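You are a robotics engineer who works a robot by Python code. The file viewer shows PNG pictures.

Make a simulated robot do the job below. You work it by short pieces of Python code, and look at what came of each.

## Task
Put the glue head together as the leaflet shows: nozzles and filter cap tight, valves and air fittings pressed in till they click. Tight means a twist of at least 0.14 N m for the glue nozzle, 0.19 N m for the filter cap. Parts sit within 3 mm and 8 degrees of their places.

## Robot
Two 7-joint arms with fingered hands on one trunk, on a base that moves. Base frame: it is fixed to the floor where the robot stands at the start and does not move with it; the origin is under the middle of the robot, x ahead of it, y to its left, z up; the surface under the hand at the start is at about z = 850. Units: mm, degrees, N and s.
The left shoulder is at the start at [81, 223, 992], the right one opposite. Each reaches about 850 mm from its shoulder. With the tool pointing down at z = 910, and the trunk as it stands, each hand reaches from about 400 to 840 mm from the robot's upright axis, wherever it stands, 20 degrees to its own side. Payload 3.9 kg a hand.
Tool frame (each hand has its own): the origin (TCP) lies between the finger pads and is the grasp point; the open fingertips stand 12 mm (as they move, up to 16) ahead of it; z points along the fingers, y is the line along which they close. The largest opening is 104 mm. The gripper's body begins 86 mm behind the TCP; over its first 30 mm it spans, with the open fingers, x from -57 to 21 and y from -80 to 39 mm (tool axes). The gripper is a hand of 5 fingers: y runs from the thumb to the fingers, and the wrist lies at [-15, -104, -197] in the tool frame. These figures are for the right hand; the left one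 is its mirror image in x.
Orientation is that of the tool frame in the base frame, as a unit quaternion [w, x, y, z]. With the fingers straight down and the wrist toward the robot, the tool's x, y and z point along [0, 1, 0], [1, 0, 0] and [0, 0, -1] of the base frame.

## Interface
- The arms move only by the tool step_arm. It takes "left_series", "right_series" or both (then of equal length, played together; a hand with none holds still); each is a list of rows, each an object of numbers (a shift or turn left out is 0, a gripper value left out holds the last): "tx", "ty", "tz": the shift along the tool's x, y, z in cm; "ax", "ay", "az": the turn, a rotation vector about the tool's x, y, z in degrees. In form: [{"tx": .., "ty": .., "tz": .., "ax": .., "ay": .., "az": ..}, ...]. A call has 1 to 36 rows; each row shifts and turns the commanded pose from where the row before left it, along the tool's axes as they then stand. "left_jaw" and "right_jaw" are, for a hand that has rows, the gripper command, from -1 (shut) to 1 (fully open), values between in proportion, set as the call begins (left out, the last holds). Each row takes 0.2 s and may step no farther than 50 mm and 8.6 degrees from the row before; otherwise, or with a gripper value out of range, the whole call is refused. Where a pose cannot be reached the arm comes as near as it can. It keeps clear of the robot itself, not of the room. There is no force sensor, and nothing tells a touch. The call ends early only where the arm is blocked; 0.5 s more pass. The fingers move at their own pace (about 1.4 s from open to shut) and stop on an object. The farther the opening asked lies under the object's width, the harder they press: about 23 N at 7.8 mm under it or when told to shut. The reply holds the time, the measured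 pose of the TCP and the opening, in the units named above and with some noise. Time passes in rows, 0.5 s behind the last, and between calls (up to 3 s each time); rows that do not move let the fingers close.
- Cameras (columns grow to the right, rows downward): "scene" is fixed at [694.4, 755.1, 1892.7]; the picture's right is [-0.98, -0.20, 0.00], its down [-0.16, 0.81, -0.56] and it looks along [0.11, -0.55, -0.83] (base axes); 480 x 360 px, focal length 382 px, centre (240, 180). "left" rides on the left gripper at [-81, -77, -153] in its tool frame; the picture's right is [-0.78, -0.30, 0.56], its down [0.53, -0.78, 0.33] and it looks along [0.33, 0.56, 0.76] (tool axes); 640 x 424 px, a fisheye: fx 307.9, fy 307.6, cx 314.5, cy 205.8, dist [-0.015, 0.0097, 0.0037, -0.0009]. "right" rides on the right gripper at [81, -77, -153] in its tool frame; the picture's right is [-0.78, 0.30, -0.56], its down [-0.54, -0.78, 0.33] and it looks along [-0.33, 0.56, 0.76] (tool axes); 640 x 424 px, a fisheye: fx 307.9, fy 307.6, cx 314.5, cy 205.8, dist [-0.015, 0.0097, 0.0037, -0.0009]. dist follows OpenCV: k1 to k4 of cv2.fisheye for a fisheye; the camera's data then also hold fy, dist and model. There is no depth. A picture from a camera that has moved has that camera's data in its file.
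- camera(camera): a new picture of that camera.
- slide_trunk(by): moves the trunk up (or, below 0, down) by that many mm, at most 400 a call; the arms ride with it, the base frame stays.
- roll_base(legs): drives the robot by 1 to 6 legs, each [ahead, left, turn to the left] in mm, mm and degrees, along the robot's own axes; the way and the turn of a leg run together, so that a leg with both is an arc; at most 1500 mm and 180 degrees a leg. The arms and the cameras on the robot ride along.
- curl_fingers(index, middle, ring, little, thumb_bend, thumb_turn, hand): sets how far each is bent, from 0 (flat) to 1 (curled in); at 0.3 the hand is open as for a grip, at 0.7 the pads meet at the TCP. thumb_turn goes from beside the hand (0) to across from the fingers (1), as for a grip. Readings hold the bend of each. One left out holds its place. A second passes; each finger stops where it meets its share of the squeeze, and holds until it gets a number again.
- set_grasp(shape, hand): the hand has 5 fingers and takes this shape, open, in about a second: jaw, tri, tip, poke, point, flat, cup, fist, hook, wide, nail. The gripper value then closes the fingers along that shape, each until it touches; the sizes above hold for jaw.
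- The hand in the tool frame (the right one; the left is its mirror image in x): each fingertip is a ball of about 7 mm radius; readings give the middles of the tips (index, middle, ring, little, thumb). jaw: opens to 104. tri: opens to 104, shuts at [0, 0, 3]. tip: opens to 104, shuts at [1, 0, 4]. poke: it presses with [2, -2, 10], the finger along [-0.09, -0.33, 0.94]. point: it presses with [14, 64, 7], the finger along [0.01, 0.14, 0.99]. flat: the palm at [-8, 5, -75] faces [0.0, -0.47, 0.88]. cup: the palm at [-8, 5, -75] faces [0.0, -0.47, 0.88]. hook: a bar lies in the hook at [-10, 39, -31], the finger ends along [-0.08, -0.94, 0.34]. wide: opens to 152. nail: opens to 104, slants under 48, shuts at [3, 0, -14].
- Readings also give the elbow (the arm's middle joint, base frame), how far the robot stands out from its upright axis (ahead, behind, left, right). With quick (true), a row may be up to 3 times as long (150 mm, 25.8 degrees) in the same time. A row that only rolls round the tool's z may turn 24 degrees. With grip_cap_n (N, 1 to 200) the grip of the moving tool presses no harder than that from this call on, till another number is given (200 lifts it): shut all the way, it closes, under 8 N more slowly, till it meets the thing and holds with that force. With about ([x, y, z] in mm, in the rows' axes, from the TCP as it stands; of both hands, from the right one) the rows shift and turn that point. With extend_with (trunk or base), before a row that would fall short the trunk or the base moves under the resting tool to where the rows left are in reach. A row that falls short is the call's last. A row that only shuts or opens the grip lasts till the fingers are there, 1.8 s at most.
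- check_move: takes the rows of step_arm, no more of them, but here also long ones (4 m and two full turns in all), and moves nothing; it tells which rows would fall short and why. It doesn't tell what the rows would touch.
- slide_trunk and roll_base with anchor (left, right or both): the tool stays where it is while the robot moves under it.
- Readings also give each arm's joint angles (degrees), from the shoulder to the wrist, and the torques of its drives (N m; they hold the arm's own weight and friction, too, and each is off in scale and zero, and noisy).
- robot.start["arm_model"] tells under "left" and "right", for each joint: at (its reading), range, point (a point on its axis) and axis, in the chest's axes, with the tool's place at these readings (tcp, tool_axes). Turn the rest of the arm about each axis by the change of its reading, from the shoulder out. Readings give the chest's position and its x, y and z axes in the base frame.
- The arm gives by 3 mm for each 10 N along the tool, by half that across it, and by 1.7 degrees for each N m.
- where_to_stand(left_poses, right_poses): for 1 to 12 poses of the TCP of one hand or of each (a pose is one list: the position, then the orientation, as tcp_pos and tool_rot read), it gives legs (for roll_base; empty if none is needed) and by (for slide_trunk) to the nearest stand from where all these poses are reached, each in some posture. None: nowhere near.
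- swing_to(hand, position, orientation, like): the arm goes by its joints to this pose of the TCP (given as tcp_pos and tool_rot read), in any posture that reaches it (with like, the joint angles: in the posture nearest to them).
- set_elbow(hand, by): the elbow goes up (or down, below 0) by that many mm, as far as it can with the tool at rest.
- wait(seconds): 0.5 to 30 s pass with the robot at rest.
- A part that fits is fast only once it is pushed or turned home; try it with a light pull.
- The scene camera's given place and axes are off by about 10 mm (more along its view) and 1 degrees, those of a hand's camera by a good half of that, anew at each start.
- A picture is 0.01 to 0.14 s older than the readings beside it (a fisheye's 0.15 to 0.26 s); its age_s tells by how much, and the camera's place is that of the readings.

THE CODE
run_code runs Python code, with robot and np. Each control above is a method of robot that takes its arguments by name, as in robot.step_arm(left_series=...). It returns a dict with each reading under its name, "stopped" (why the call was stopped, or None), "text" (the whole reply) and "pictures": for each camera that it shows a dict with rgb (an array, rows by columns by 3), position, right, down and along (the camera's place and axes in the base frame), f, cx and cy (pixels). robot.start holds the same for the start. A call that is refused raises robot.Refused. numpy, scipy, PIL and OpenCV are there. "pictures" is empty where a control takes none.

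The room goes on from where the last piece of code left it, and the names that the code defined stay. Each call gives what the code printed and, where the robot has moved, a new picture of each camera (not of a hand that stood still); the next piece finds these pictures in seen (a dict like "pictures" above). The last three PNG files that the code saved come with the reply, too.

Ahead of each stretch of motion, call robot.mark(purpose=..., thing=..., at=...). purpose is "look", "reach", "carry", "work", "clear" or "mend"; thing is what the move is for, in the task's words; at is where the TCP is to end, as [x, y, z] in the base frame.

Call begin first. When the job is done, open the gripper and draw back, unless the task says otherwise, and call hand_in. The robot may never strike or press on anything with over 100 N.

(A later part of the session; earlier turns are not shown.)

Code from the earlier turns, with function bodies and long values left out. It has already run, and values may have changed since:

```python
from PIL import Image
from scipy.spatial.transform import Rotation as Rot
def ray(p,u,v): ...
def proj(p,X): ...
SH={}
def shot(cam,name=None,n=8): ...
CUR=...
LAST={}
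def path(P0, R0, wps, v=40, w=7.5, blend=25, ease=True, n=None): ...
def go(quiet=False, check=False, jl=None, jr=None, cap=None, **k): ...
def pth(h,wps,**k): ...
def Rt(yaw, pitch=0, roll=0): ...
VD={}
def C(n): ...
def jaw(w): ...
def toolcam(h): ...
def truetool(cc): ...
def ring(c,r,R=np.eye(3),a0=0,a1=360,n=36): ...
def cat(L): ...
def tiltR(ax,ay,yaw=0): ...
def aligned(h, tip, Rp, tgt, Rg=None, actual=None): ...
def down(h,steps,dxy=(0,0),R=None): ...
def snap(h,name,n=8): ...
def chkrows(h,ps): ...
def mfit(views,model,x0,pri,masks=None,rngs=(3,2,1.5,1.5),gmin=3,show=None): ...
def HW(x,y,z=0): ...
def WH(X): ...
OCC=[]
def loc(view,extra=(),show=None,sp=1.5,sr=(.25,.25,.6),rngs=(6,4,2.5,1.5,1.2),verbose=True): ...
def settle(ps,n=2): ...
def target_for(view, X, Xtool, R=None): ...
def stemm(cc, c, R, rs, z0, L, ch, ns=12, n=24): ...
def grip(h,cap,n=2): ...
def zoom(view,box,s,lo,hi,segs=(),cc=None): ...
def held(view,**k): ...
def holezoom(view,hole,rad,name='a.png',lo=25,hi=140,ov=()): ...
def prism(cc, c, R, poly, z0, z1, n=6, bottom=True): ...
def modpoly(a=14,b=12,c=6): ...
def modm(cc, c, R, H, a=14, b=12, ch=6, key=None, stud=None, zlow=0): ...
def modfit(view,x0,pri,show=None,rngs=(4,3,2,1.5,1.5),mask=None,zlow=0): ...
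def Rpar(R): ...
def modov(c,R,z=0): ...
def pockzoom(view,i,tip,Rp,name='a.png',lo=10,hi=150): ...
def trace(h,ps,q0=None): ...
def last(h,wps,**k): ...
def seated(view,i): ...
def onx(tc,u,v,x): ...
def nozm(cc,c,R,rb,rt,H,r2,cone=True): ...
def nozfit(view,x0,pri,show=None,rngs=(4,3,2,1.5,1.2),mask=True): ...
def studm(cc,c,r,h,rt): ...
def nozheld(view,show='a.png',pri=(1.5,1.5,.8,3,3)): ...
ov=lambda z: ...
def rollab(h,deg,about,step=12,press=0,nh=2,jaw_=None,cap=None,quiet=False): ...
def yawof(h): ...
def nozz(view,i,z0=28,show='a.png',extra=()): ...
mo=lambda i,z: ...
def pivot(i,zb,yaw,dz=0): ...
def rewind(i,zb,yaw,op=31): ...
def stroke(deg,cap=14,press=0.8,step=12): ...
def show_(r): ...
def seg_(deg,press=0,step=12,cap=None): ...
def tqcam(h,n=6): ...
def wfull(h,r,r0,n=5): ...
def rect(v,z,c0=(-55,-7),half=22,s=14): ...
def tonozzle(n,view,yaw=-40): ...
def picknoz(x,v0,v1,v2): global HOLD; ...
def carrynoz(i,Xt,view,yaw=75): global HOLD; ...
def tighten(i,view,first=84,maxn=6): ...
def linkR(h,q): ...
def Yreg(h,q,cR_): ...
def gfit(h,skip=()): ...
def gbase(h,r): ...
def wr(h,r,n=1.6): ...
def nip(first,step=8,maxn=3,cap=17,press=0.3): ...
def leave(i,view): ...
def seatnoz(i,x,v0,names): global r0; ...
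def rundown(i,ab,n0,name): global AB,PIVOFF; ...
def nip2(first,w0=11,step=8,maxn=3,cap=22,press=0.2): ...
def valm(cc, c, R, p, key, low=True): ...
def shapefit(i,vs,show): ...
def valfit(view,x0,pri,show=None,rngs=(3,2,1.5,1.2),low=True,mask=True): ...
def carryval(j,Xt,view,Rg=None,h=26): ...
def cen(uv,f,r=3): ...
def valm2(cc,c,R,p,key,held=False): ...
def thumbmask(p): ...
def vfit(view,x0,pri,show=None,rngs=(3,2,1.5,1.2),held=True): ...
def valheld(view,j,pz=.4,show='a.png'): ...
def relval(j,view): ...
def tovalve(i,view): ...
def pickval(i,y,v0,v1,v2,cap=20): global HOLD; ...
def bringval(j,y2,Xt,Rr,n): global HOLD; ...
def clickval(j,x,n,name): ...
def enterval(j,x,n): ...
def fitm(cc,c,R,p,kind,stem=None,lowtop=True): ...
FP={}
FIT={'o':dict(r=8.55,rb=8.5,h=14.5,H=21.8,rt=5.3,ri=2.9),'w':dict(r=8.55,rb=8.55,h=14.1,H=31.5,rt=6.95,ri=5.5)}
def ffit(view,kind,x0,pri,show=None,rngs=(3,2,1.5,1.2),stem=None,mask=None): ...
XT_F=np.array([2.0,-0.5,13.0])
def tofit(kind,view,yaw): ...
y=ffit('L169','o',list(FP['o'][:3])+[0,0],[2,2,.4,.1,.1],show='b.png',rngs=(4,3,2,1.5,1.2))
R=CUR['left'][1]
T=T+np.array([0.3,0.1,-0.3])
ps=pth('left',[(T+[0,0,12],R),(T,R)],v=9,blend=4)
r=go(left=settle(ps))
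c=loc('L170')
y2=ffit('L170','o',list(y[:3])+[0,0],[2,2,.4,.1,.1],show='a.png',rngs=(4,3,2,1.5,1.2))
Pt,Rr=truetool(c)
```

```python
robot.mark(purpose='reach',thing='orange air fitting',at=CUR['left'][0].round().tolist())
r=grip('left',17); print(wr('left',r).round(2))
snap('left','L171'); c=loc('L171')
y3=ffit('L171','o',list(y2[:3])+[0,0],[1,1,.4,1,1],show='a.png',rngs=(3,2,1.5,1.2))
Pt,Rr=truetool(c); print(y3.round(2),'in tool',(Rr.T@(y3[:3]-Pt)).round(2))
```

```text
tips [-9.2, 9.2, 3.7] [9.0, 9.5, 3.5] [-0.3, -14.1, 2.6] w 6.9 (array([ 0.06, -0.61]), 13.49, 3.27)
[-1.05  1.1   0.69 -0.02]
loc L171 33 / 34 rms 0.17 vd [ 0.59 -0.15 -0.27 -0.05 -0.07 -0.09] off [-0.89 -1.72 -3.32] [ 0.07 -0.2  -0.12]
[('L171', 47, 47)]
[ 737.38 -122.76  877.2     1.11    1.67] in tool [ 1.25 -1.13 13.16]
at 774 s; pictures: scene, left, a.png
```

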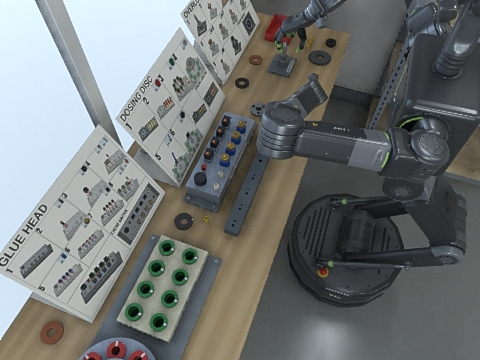

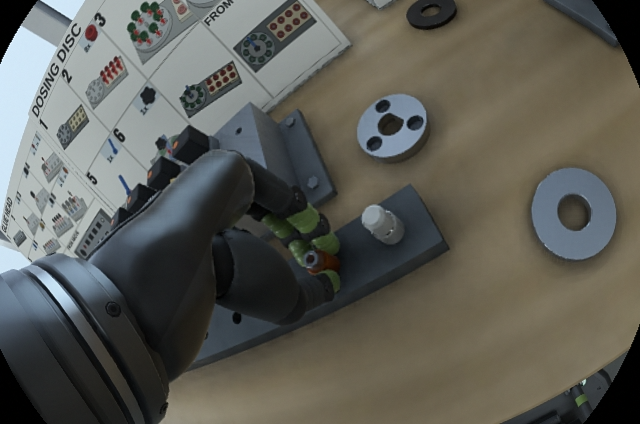

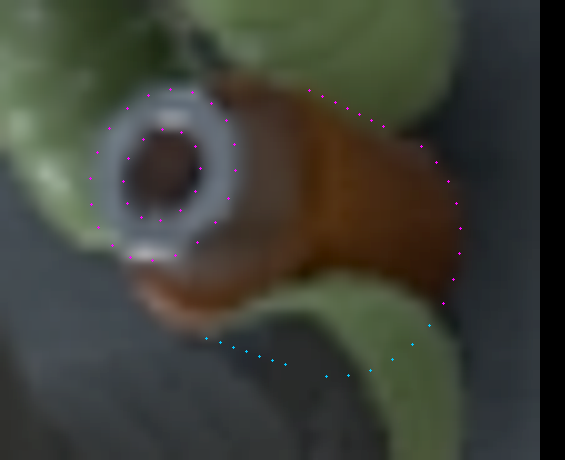

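```python
for o in OCC: print(WH(o[0]).round(1) if len(o[0])==3 else o[0],o[1:])
HOLD=(c,y3[:3].copy(),tiltR(y3[3],y3[4]))
hole=HW(-55,-192,0); print(hole)
P,R=CUR['left']
Pg=P+(hole-y3[:3])+np.array([0.9,0,0])
robot.mark(purpose='carry',thing='orange air fitting',at=Pg.round().tolist())
hv=Pg+[0,0,27]
ps=down('left',[-3,-5,-7,-9])
ps+=path(ps[-1][0],R,[(np.r_[P[:2]+[2,0],hv[2]-12],R),(np.r_[0.5*P[:2]+0.5*Pg[:2],hv[2]+10],R),(hv+[-2,0,8],R),(hv,R)],v=20,blend=10)
print(chkrows('left',ps+[(Pg,R)]).split('left fingertips')[0]); print(np.array([p[0] for p in ps]).round(1))
```

```text
[-9.1 79.9  9.5] (19, np.float64(904.8039976343357), np.float64(928.8039976343357))
[-63.  86.   0.] (8, np.float64(904.8039976343357), np.float64(924.8039976343357))
[-59.  40.   0.] (8, np.float64(904.8039976343357), np.float64(924.8039976343357))
[-0. 34.  0.] (8, np.float64(904.8039976343357), np.float64(924.8039976343357))
[-55.  -7.   0.] (17, np.float64(904.8039976343357), np.float64(946.8039976343357))
[-55. -55.   0.] (17, np.float64(904.8039976343357), np.float64(946.8039976343357))
[ -55. -103.    0.] (17, np.float64(904.8039976343357), np.float64(946.8039976343357))
[ -55. -151.    0.] (17, np.float64(904.8039976343357), np.float64(946.8039976343357))
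[-0. -7.  0.] (20, np.float64(904.8039976343357), np.float64(942.8039976343357))
[  0. -55.   0.] (20, np.float64(904.8039976343357), np.float64(942.8039976343357))
[   0. -103.    0.] (20, np.float64(904.8039976343357), np.float64(942.8039976343357))
[   0. -151.    0.] (20, np.float64(904.8039976343357), np.float64(942.8039976343357))
[ 835.11939112 -111.74320637  904.80746783]
every row is in reach

[[ 739.1 -122.5  896.7]
 [ 739.1 -122.5  901.7]
 [ 739.1 -122.5  908.7]
 [ 739.1 -122.5  917.7]
 [ 740.2 -122.5  927.2]
 [ 750.3 -121.4  940.6]
 [ 767.7 -119.4  948.6]
 [ 785.1 -117.4  956.1]
 [ 803.8 -115.2  957.6]
 [ 822.9 -113.   956.8]
 [ 835.2 -111.6  953.7]
 [ 837.8 -111.5  948.3]]
at 774 s; pictures: scene
```

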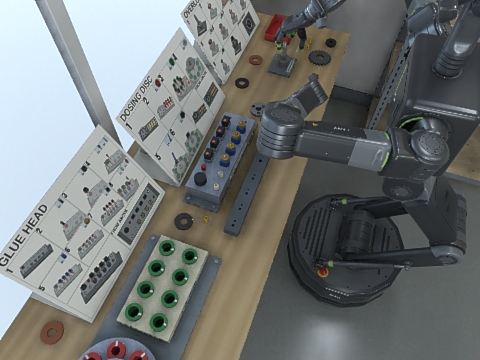

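```python
p=shot('right','R41',6); Image.fromarray(p['rgb']).resize((1280,848),Image.LANCZOS).save('a.png')
print([k for k in SH if k[0]=='R'])
print({k:v for k,v in LAST['r'].items() if 'left' in k and k not in('pictures',)})
```

```text
['R0', 'R1', 'R2', 'R3', 'R4', 'R5', 'R6', 'R7', 'R8', 'R9', 'R10', 'R11', 'R12', 'R13', 'R14', 'R15', 'R16', 'R17', 'R18', 'R19', 'R20', 'R21', 'R22', 'R23', 'R24', 'R25', 'R26', 'R27', 'R28', 'R29', 'R30', 'R31', 'R32', 'R33', 'R34', 'R35', 'R36', 'R37', 'R38', 'R39', 'R40', 'R41']
{'left_tcp_pos': [737.7, -124.5, 890.6], 'left_tool_rot': [0.0, 0.769, 0.64, 0.001], 'left_width': 6.9, 'left_shape': 'tri', 'left_bend': [0.68, 0.68, 1.0, 1.0, 0.66, 1.0], 'left_fingertips': [[-9.2, 9.2, 3.7], [9.0, 9.5, 3.5], [24.2, -6.1, -63.9], [36.3, -7.4, -69.1], [-0.3, -14.1, 2.6]], 'left_joint angles': [100.4, 15.4, -115.0, 117.6, 48.8, -76.7, 112.0], 'left_joint torques': [13.6, 0.94, 5.81, 0.16, -0.63, -0.33, 0.01], 'left_elbow': [712.1, 177.6, 1211.9], "left joints allow a turn about the tool's z of": [60.0, -90.0], 'trunk travel left (down, up)': [-289.0, 102.0]}
at 774 s; pictures: a.png
```

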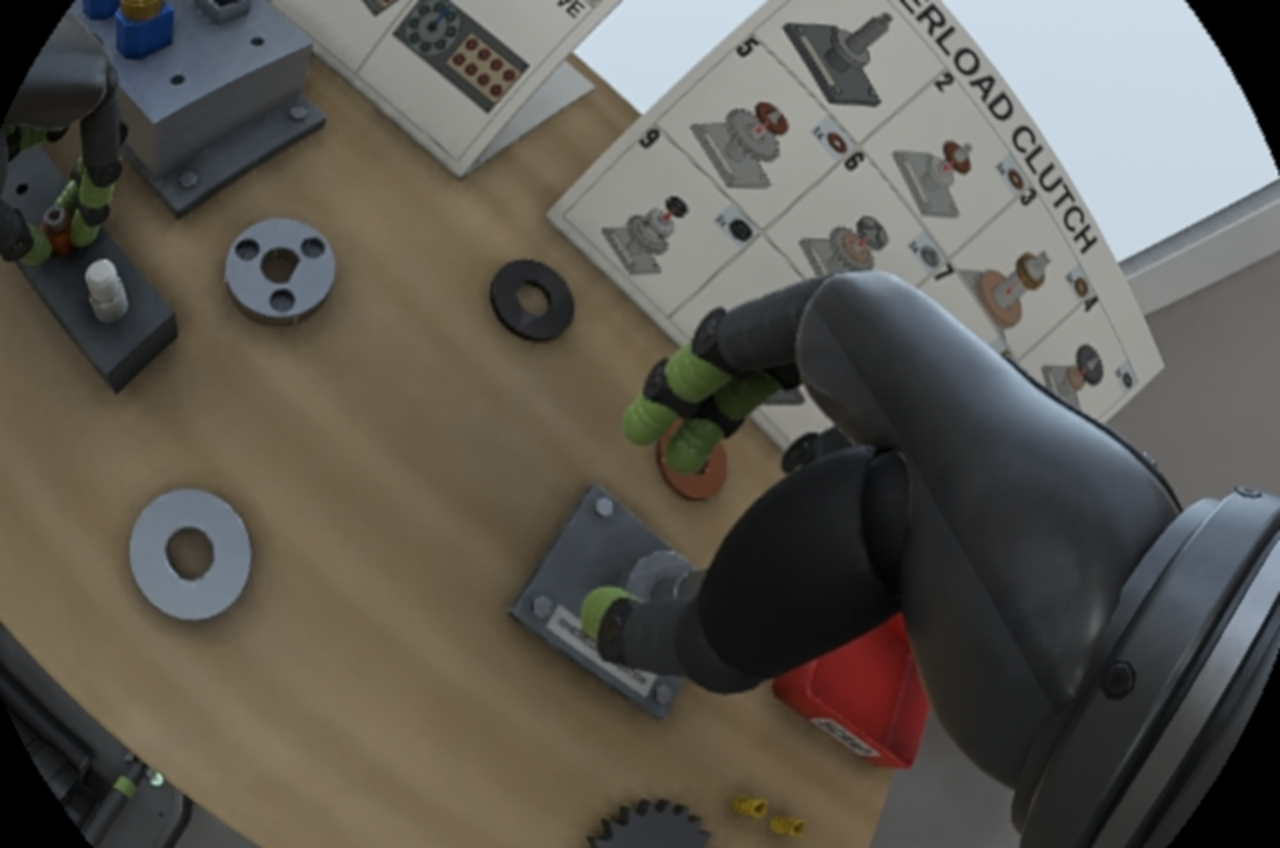

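```python
tc=toolcam('right')
names=[n for n in globals() if callable(globals()[n]) and not n.startswith('_')]
print([n for n in names if 'ray' in n or 'unproj' in n or 'tri' in n or 'plane' in n])
Image.fromarray(zoom('R41',(300,130,480,270),6,0,150)).save('a.png')
Image.fromarray(zoom('R41',(0,0,120,140),7,0,150)).save('b.png')
```

```text
['ray', 'tri']
at 774 s; pictures: a.png, b.png
```

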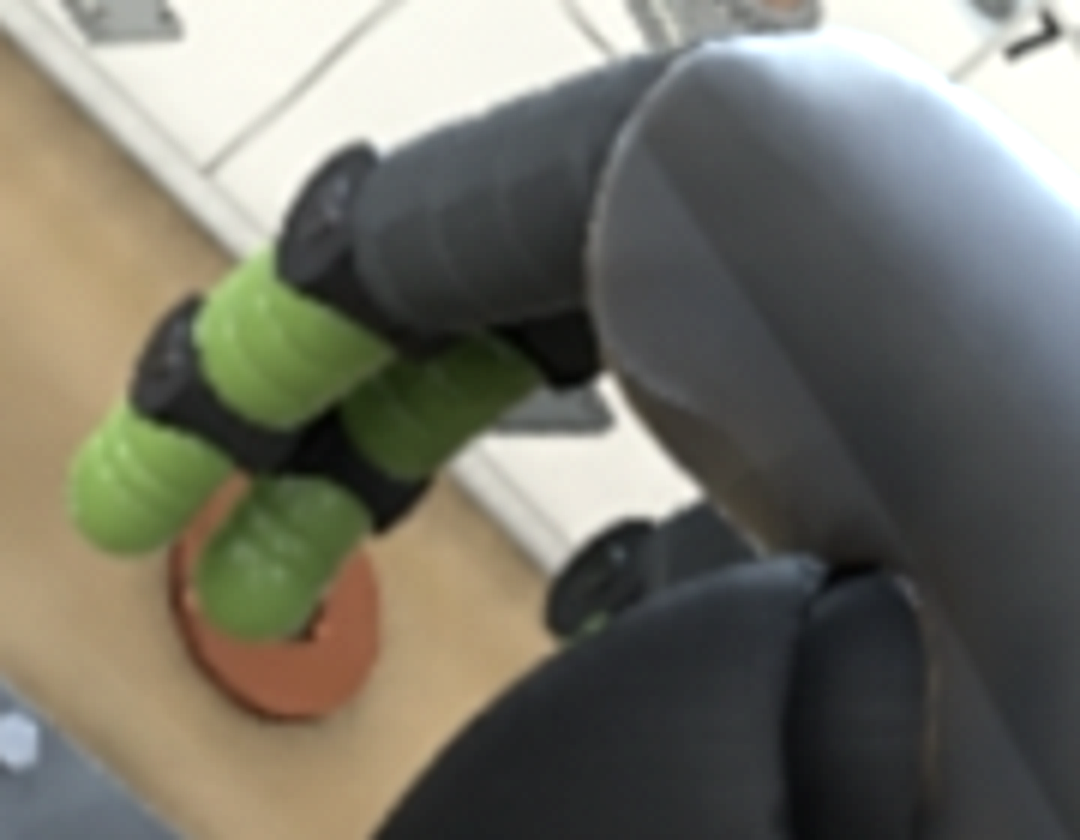

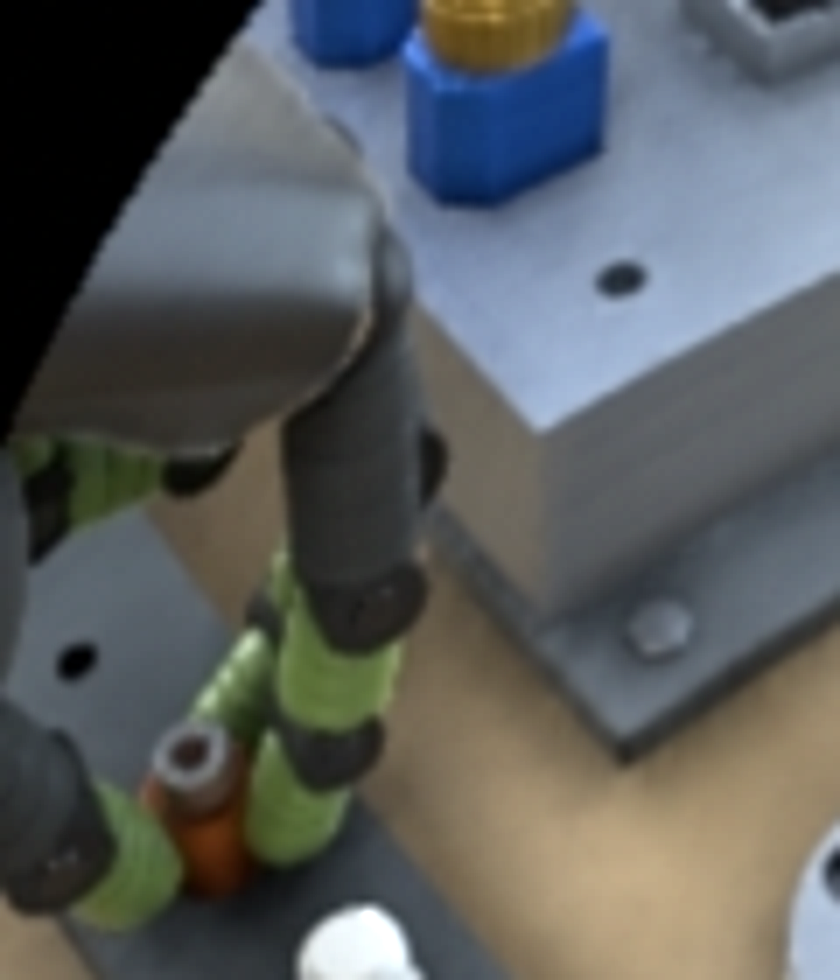

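```python
def onx(c,u,v,x):
    d=ray(c,u,v); return c['position']+d*(x-c['position'][0])/d[0]
for x in (-18,-20,-26): print('ring PIP cap',x,onx(tc,300+600/6,130+575/6,x).round(1))
for x in (14,16): print('index PIP cap',onx(tc,300+325/6,130+210/6,x).round(1),'DIP',onx(tc,300+170/6,130+360/6,x).round(1))
print({k:v for k,v in LAST['r'].items() if k in('right_fingertips','right_bend')})
# left hand seen from right camera, in left tool frame
pr=SH['R41']; Pt,Rr=truetool(C('L171'))
def inleft(u,v,x):
    o=Rr.T@(pr['position']-Pt); d=Rr.T@ray(pr,u,v); return o+d*(x-o[0])/d[0]
print('fitting top',inleft(190/7,755/7,1.2).round(1),'expected',(1.2,-1.1,13.2-21.8))
for nm,(u,v) in dict(pip=(200,480),pipb=(200,497),dip=(45,520),dipb=(38,560)).items():
    print(nm,[inleft(u/7,v/7,x).round(1) for x in (19,26,34,41)])
```

```text
ring PIP cap -18 [-18.   22.4 -41.1]
ring PIP cap -20 [-20.   24.4 -39. ]
ring PIP cap -26 [-26.   30.3 -32.5]
index PIP cap [ 14.   52.6 -26.9] DIP [14.  43.4 -4.3]
index PIP cap [ 16.   48.8 -30.5] DIP [16.  39.9 -8.6]
{'right_bend': [0.52, 0.53, 0.95, 0.96, 0.52, 1.0], 'right_fingertips': [[9.2, 30.3, 3.9], [-9.1, 30.1, 4.0], [-24.6, -6.9, -55.2], [-37.2, -8.2, -61.4], [0.5, -30.9, 2.7]]}
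fitting top [  1.2   1.  -12.9] expected (1.2, -1.1, -8.600000000000001)
pip [array([ 19. ,  17.3, -39.6]), array([ 26. ,  19.5, -32.3]), array([ 34. ,  22.1, -24.1]), array([ 41. ,  24.3, -16.8])]
pipb [array([ 19. ,  16.8, -36.7]), array([ 26. ,  19. , -29.4]), array([ 34. ,  21.5, -21. ]), array([ 41. ,  23.8, -13.7])]
dip [array([ 19. ,  -4.8, -49.4]), array([ 26. ,  -3.2, -42.5]), array([ 34. ,  -1.5, -34.6]), array([ 41. ,   0.1, -27.6])]
dipb [array([ 19. ,  -7.2, -43.9]), array([ 26. ,  -5.7, -36.8]), array([ 34. ,  -4. , -28.7]), array([ 41. ,  -2.6, -21.6])]
at 774 s; pictures: none, as the robot has not moved
```

```python
robot.mark(purpose='carry',thing='orange air fitting',at=Pg.round().tolist())
r=go(left=settle(ps)); print(r['left_fingertips'],wr('left',r).round(2))
c,tip,Rp=held('L172')
rv=Rot.from_matrix(Rp).as_rotvec(degrees=True)
yv=ffit('L172','o',list(tip)+list(rv[:2]),[1.5,1.5,.5,3,3],show='a.png',rngs=(3,2,1.5,1.2)); print(WH(yv[:3]).round(2),yv[3:].round(1))
u,v=proj(c,tip).round().astype(int)
Image.fromarray(zoom('L172',(u-35,v-25,u+45,v+30),14,0,150)).save('b.png')
```

```text
left P [ 835.5 -112.2  945. ] err [-2.3 -0.7 -3.3] rerr [ 0.2 -0.1 -0.2] w 6.0 q [105.1, 20.8, -111.3, 103.8, 58.7, -67.9, 92.1] tq [15.17, 0.57, 6.7, -0.99, -0.8, -0.01, 0.03] elb [702.6, 207.8, 1238.3]
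t 776.5 stopped None chest [314.5, -58.8, 1176.0]
[[-11.2, 5.1, 3.3], [10.3, 9.5, 4.5], [24.8, -4.5, -64.5], [37.4, -5.7, -70.3], [-0.2, -12.9, 2.8]] [-0.27  0.53  0.57 -0.02]
loc L172 70 / 70 rms 0.14 vd [ 0.32  0.23  0.3  -0.09 -0.07 -0.14] off [-2.04 -0.95 -3.19] [ 0.01 -0.17 -0.16]
tip [ -55.39 -191.3    27.13] tilt [ 0.9  1.8 10.4]
[('L172', 45, 46)]
[ -56.43 -191.54   27.21] [1.9 8.1]
at 777 s; pictures: scene, left, a.png, b.png
```

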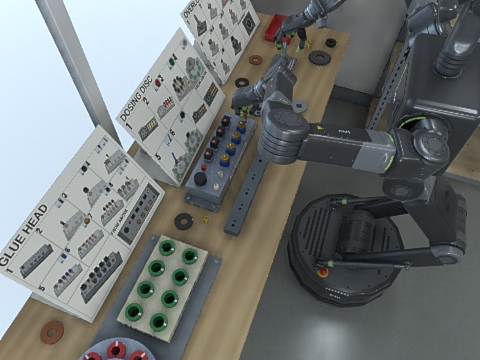

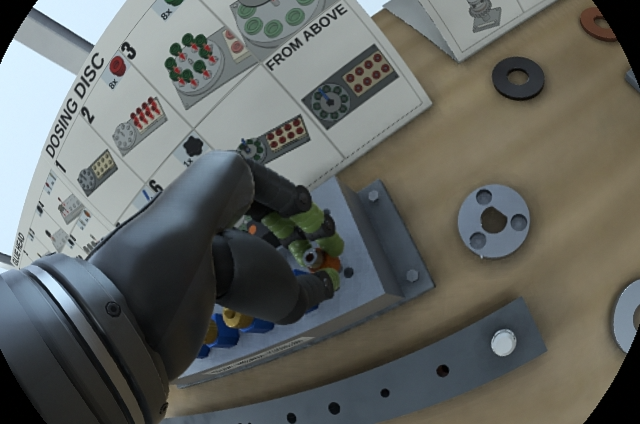

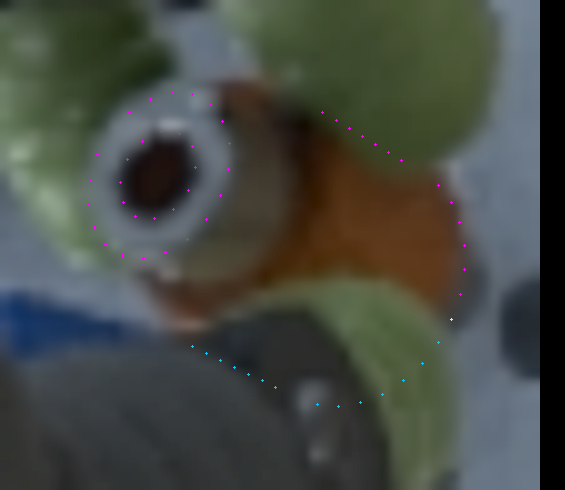

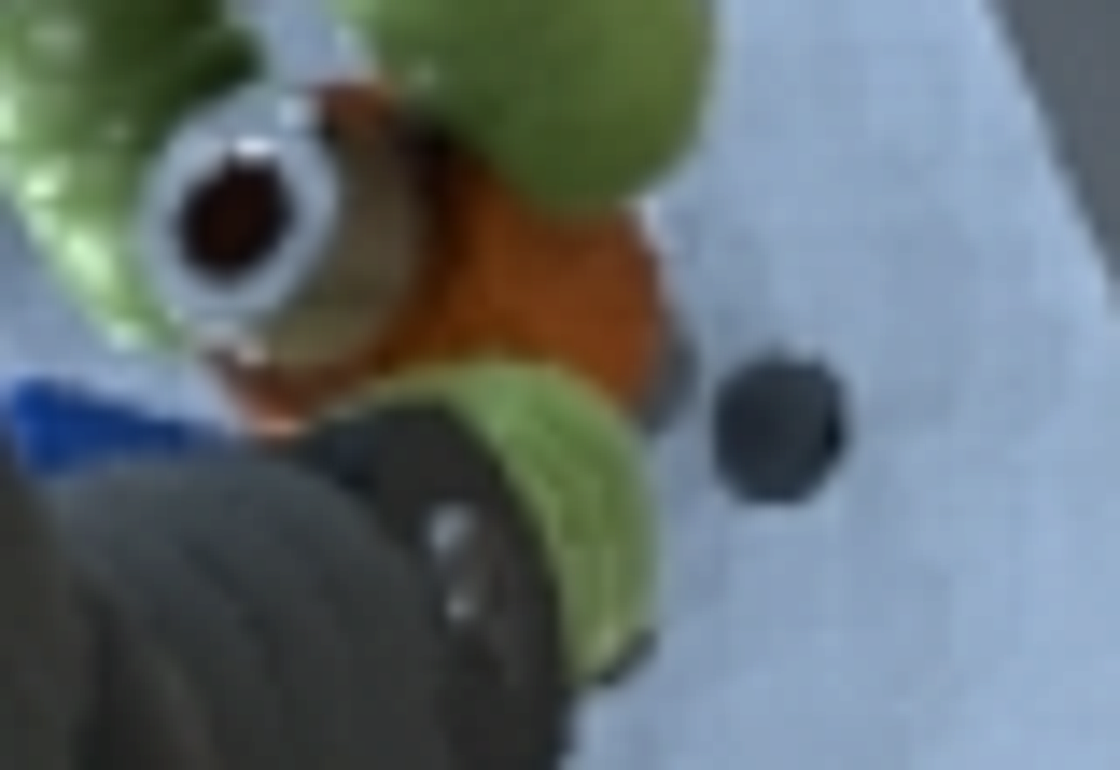

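```python
rr=robot.camera(camera='right'); print(rr.get('left_fingertips'),rr.get('left_width'),rr.get('left_tcp_pos'))
snap('right','R42',10); 
pr=SH['R42']; u,v=proj(C('R42'),tip).round().astype(int); print(u,v)
Image.fromarray(pr['rgb']).resize((1280,848),Image.LANCZOS).save('a.png')
Image.fromarray(zoom('R42',(max(u-40,0),max(v-30,0),u+40,v+35),12,0,170)).save('b.png')
```

```text
None None None
88 21
at 777 s; pictures: a.png, b.png
```

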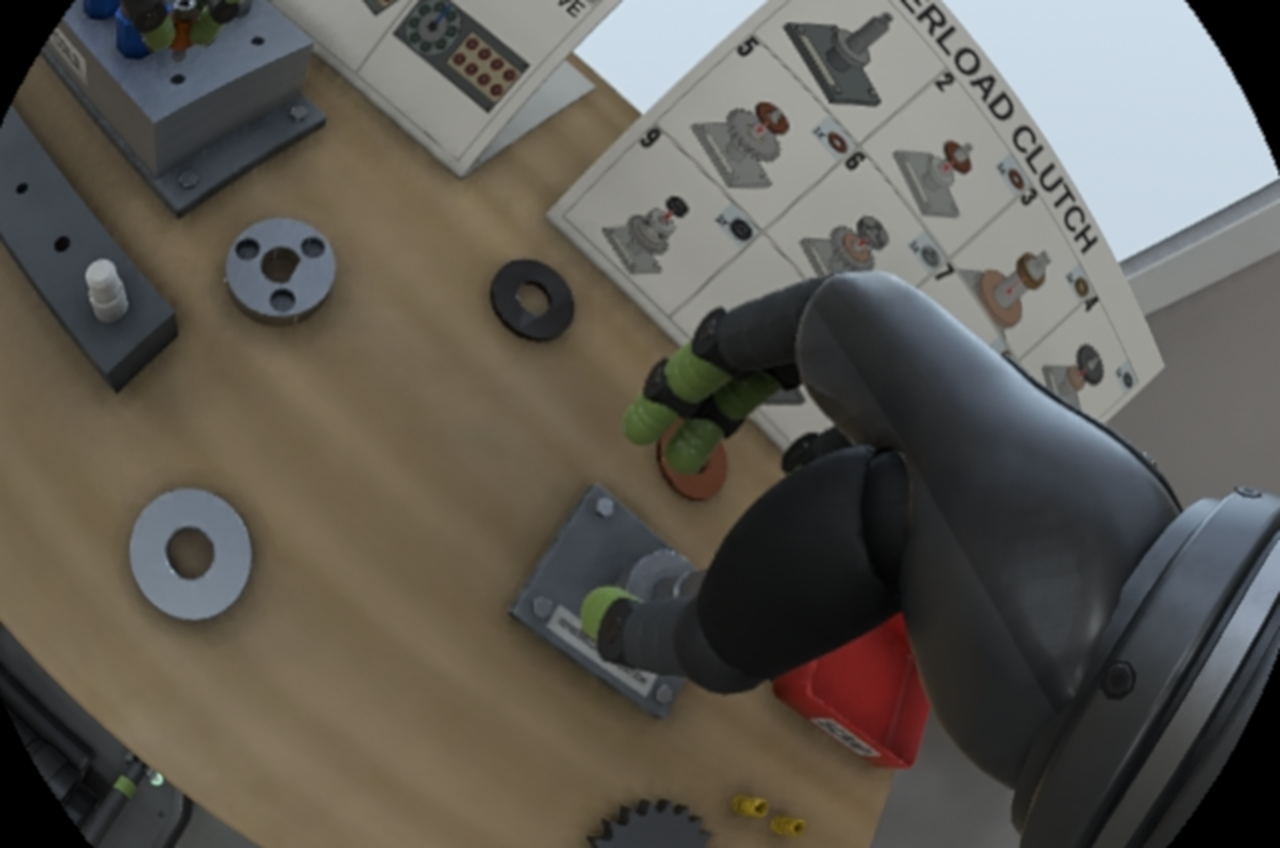

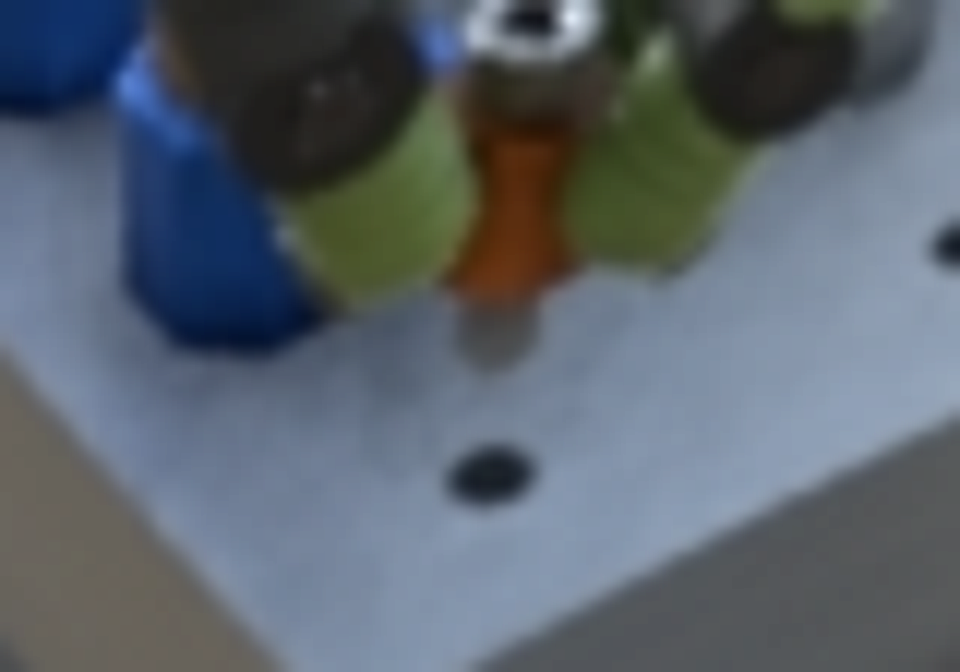

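```python
snap('left','L173',12); cl=loc('L173')
cr=loc('R42',sp=4,sr=(.6,.6,.8),show='c.png',extra=[(yv[:3],14,yv[2]-14,yv[2]+60),(yv[:3]+[-14,2,0],14,yv[2],yv[2]+80),(yv[:3]+[14,-8,0],16,yv[2],yv[2]+80)])
print(proj(cr,hole),proj(cl,hole))
def fm(x,cc,v):
    c0=x[:3]; R=tiltR(x[3],x[4]); p=FIT['o']
    L=[ring(c0+R[:,2]*p['H'],p['rt'],R,n=20),ring(c0+R[:,2]*p['H'],p['ri'],R,n=12)]
    L+=stemm(cc,c0,R,x[5],7.5,x[6],0.6,ns=3,n=24)
    return cat(L)
msk={'L173':thumbmask(SH['L173']),'R42':np.zeros((424,640),bool)}
for L0 in (11,12,14):
    xf=mfit(['L173','R42'],fm,list(yv)+[3.9,L0],[1.5,1.5,.5,3,3,.3,3],masks=msk,rngs=(2.5,2,1.5,1.2),show='a.png'); Rf=tiltR(xf[3],xf[4])
    print(WH(xf[:3]).round(2),xf[3:].round(2),'tip',WH(xf[:3]-Rf[:,2]*xf[6]).round(2))
```

```text
loc L173 70 / 70 rms 0.13 vd [ 0.3   0.23  0.34 -0.1  -0.08 -0.15] off [-2.06 -0.95 -3.16] [ 0.01 -0.17 -0.16]
loc R42 59 / 59 rms 0.17 vd [-1.73  1.1  -2.48  0.01 -0.21 -0.2 ] off [-0.12 -1.34 -0.36] [-0.04 -0.02  0.2 ]
[88.38484727 39.2905402 ] [348.1607885  272.19023263]
[('L173', 45, 45), ('R42', 34, 34)]
[ -54.44 -192.16   27.23] [-0.47  3.11  3.78 11.48] tip [ -55.04 -192.36   15.78]
[('L173', 45, 45), ('R42', 34, 34)]
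[ -54.44 -192.15   27.24] [-0.44  3.08  3.77 11.51] tip [ -55.03 -192.35   15.75]
[('L173', 39, 43), ('R42', 25, 29)]
[ -55.65 -192.15   27.51] [ 0.41  5.95  4.59 11.11] tip [ -56.8  -192.28   16.46]
at 777 s; pictures: c.png, a.png
```

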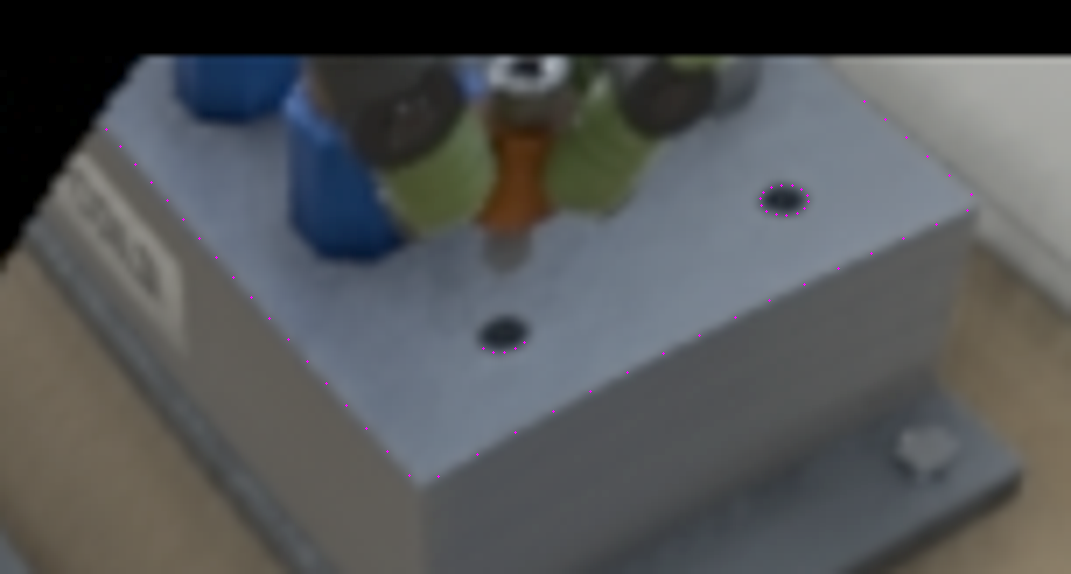

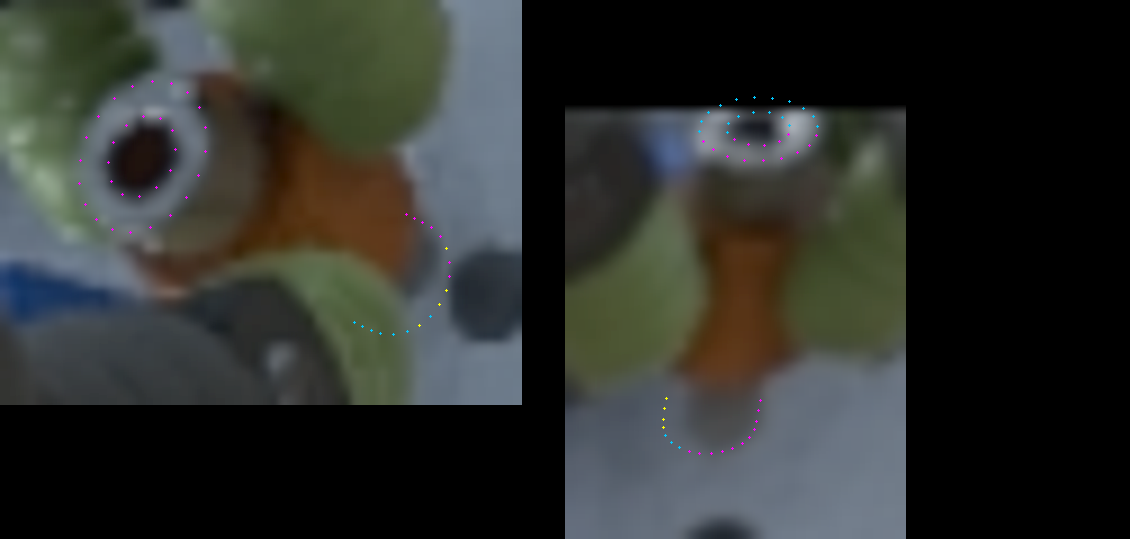

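```python
xf=mfit(['L173','R42'],fm,list(yv[:3]+[1.5,-.8,0])+[0,3,3.8,11.5],[1.5,1.5,.5,3,3,.2,2],masks=msk,rngs=(2,1.5,1.2,1.0),show='a.png'); Rf=tiltR(xf[3],xf[4])
print(WH(xf[:3]).round(2),xf[3:].round(2),'tip',WH(xf[:3]-Rf[:,2]*xf[6]).round(2))
Pt,Rr=truetool(cl); print('in tool',(Rr.T@(xf[:3]-Pt)).round(2))
```

```text
[('L173', 45, 45), ('R42', 34, 34)]
[ -54.42 -192.14   27.28] [-0.38  2.93  3.77 11.61] tip [ -54.98 -192.32   15.68]
in tool [ 0.43 -0.14 13.05]
at 777 s; pictures: a.png
```

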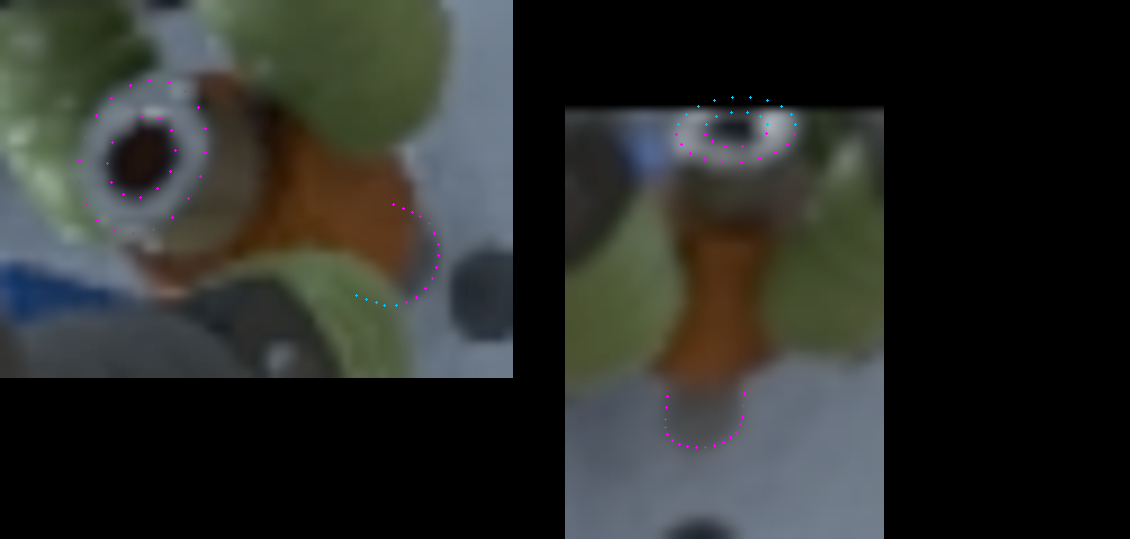

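```python
SL=11.6
tip=xf[:3]-Rf[:,2]*SL
HOLD=(cl,tip.copy(),Rf.copy())
Pn,Rn=aligned('left',tip,Rf,hole+[0,0,2.2],actual=Pt)
robot.mark(purpose='carry',thing='orange air fitting',at=(Pn-[0,0,14]).round().tolist())
ps=pth('left',[(Pn,Rn)],n=4)
r=go(left=settle(ps)); print(r['left_fingertips'],wr('left',r).round(2))
def fit2(lv,rv_,kind,SLg,show='a.png',prs=(.1,.2)):
    c,tip,Rp=held(lv); c0=tip+Rp[:,2]*SLg
    snap('right',rv_,10); VD[rv_]=VD['R42'].copy()
    loc(rv_,sp=4,sr=(.6,.6,.8),extra=[(c0,14,c0[2]-14,c0[2]+60),(c0+[-14,2,0],14,c0[2],c0[2]+80),(c0+[14,-8,0],16,c0[2],c0[2]+80)])
    t=Rot.from_matrix(Rp).as_rotvec(degrees=True)
    m={lv:thumbmask(SH[lv]),rv_:np.zeros((424,640),bool)}
    x=mfit([lv,rv_],fm if kind=='o' else fmw,list(c0)+list(t[:2])+[3.8,SLg],[1,1,.5,2,2,*prs],masks=m,rngs=(1.5,1.2,1.0),show=show); R=tiltR(x[3],x[4]); tp=x[:3]-R[:,2]*x[6]
    Pt,Rr=truetool(c); print('fit',WH(x[:3]).round(2),x[3:].round(2),'tip',WH(tp).round(2),'in tool',(Rr.T@(x[:3]-Pt)).round(2)); return c,x,tp,R
cl,xf,tip,Rf=fit2('L174','R43','o',SL)
holezoom('L174',hole,4.15,'b.png')
u,v=proj(C('R43'),hole).round().astype(int); Image.fromarray(zoom('R43',(u-25,v-30,u+25,v+10),18,20,150)).save('c.png')
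```

```text
left P [ 834.2 -112.2  932.7] err [-2.3 -0.9 -2.1] rerr [ 0.1 -0.1  0.2] w 7.1 q [103.5, 20.2, -112.8, 105.4, 52.9, -69.0, 96.2] tq [15.26, -0.17, 6.48, -1.48, -0.71, -0.04, 0.02] elb [706.9, 204.4, 1228.9]
t 777.9 stopped None chest [314.4, -58.8, 1176.0]
[[-8.3, 7.1, 3.8], [8.7, 10.2, 4.2], [24.8, -4.5, -64.5], [37.4, -5.7, -70.3], [-1.8, -14.3, 2.7]] [ 0.21 -0.18 -0.23 -0.03]
loc L174 55 / 58 rms 0.14 vd [ 1.43  0.59 -1.39  0.04  0.12 -0.1 ] off [-1.25 -0.49 -4.27] [0.08 0.14 0.1 ]
tip [ -54.43 -191.39    1.08] tilt [ 0.   0.3 10.7]
loc R43 51 / 54 rms 0.13 vd [ 0.23  0.13 -2.13  0.22  0.05 -0.06] off [ 1.35 -1.56 -0.76] [0.16 0.25 0.34]
[('L174', 44, 44), ('R43', 49, 49)]
fit [ -55.12 -192.18   12.32] [-1.46  4.67  3.86 11.68] tip [ -56.   -192.65    0.68] in tool [-0.36 -0.91 13.37]
at 778 s; pictures: scene, left, a.png, b.png, c.png
```

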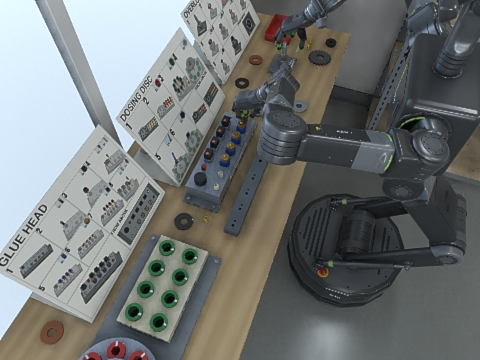

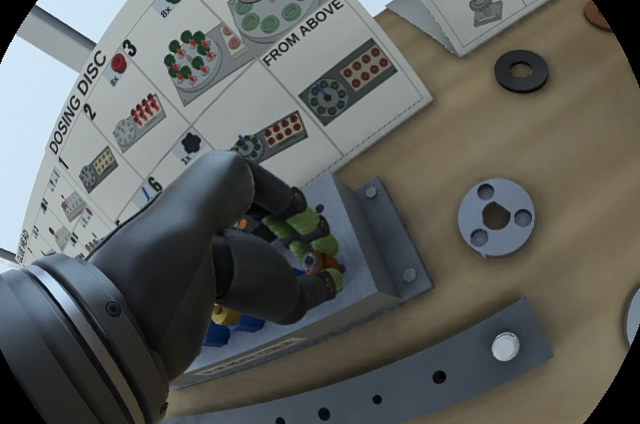

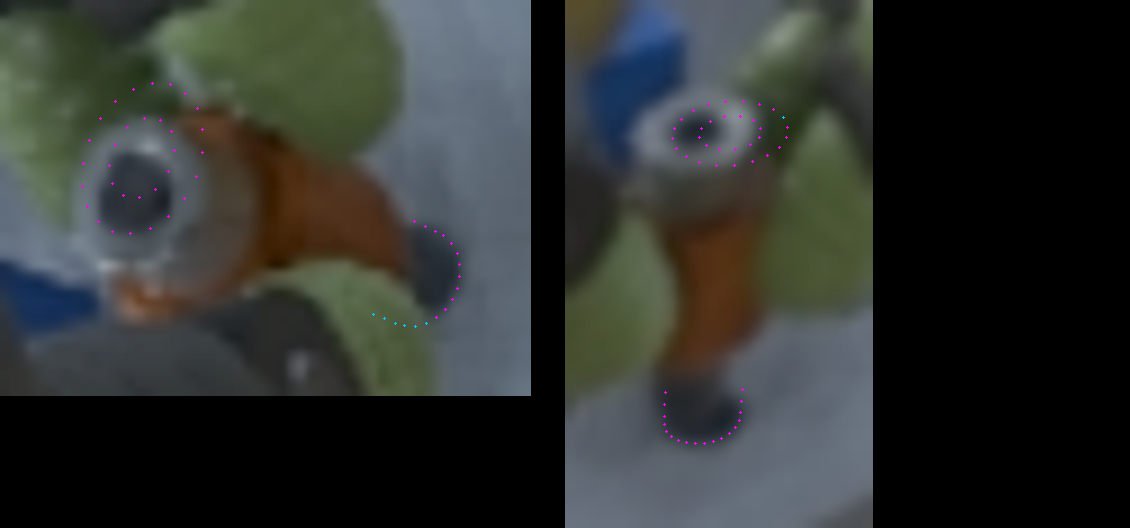

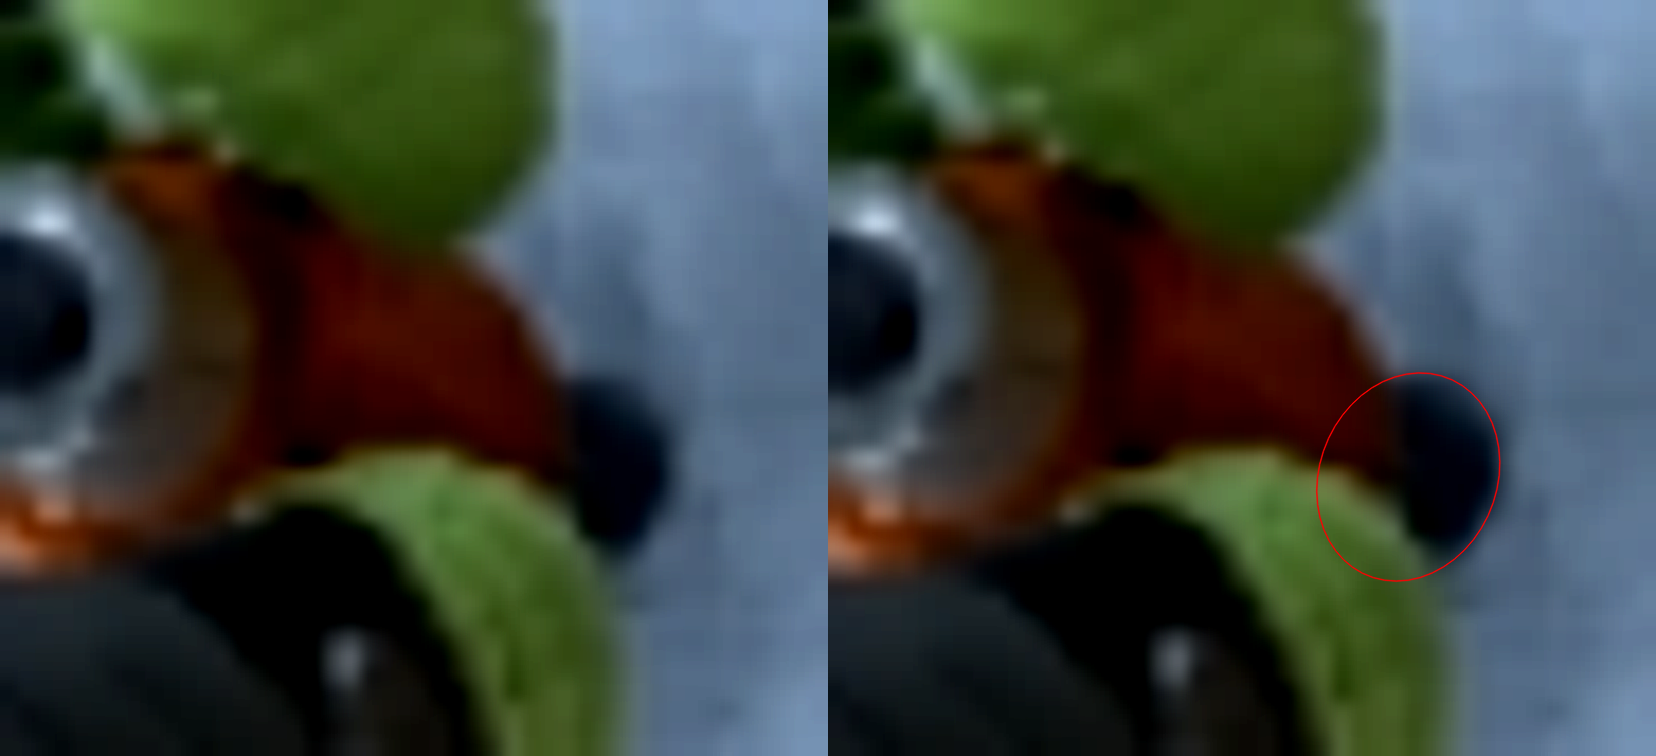

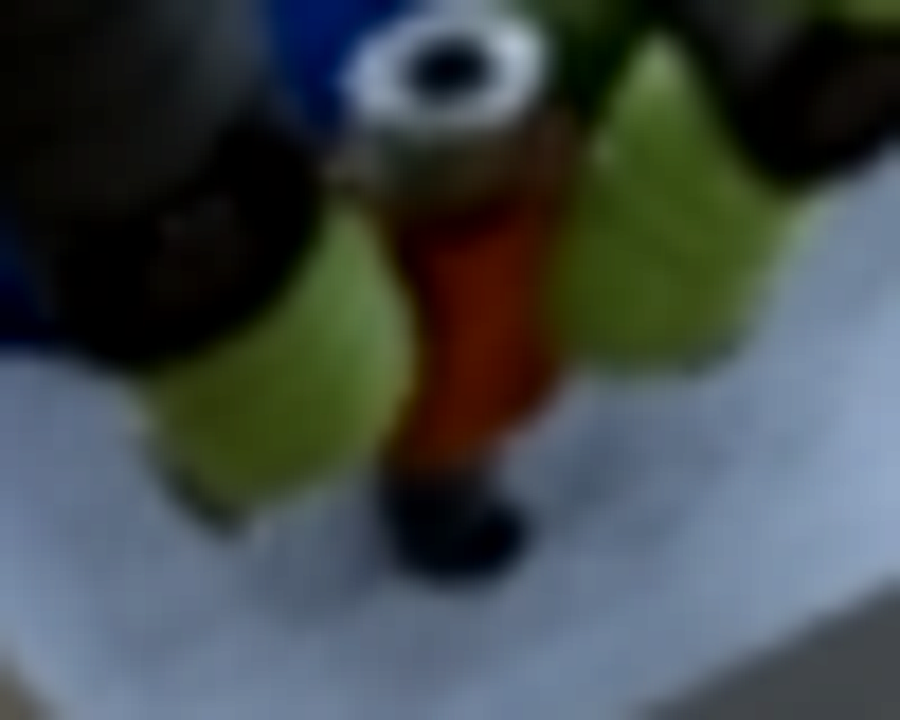

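```python
snap('left','L175',12); cl=loc('L175')
snap('right','R44',14); VD['R44']=VD['R43'].copy()
u,v=proj(cl,hole).round().astype(int)
Image.fromarray(np.hstack([zoom(n,(u-48,v-30,u+12,v+18),12,0,150) for n in ('L173','L175')])).save('a.png')
u,v=proj(C('R44'),hole).round().astype(int)
Image.fromarray(np.hstack([zoom(n,(u-18,max(v-38,0),u+18,v+8),18,10,120) for n in ('R42','R44')])).save('b.png')
print(np.abs(SH['L175']['rgb'].astype(float)-SH['L174']['rgb'])[240:290,300:350].mean())
def topm(x,cc,v):
    p=FIT['o']; R=tiltR(x[3],x[4]); return cat([ring(x[:3],p['rt'],R,n=24),ring(x[:3],p['ri'],R,n=16)])
t0=xf[:3]+Rf[:,2]*21.77+np.array([-3,0.5,0])
xt=mfit(['L175','R44'],topm,list(t0)+[0,-3],[2,2,2,3,3],rngs=(2.5,2,1.5,1.2),show='c.png'); print(WH(xt[:3]).round(2),xt[3:])
```

```text
loc L175 55 / 58 rms 0.14 vd [ 1.43  0.59 -1.42  0.04  0.12 -0.1 ] off [-1.25 -0.48 -4.3 ] [0.08 0.13 0.1 ]
0.29586666666666667
[('L175', 40, 40), ('R44', 40, 40)]
[ -57.06 -191.12   35.98] [ 1.99037717 -2.30346739]
at 778 s; pictures: a.png, b.png, c.png
```

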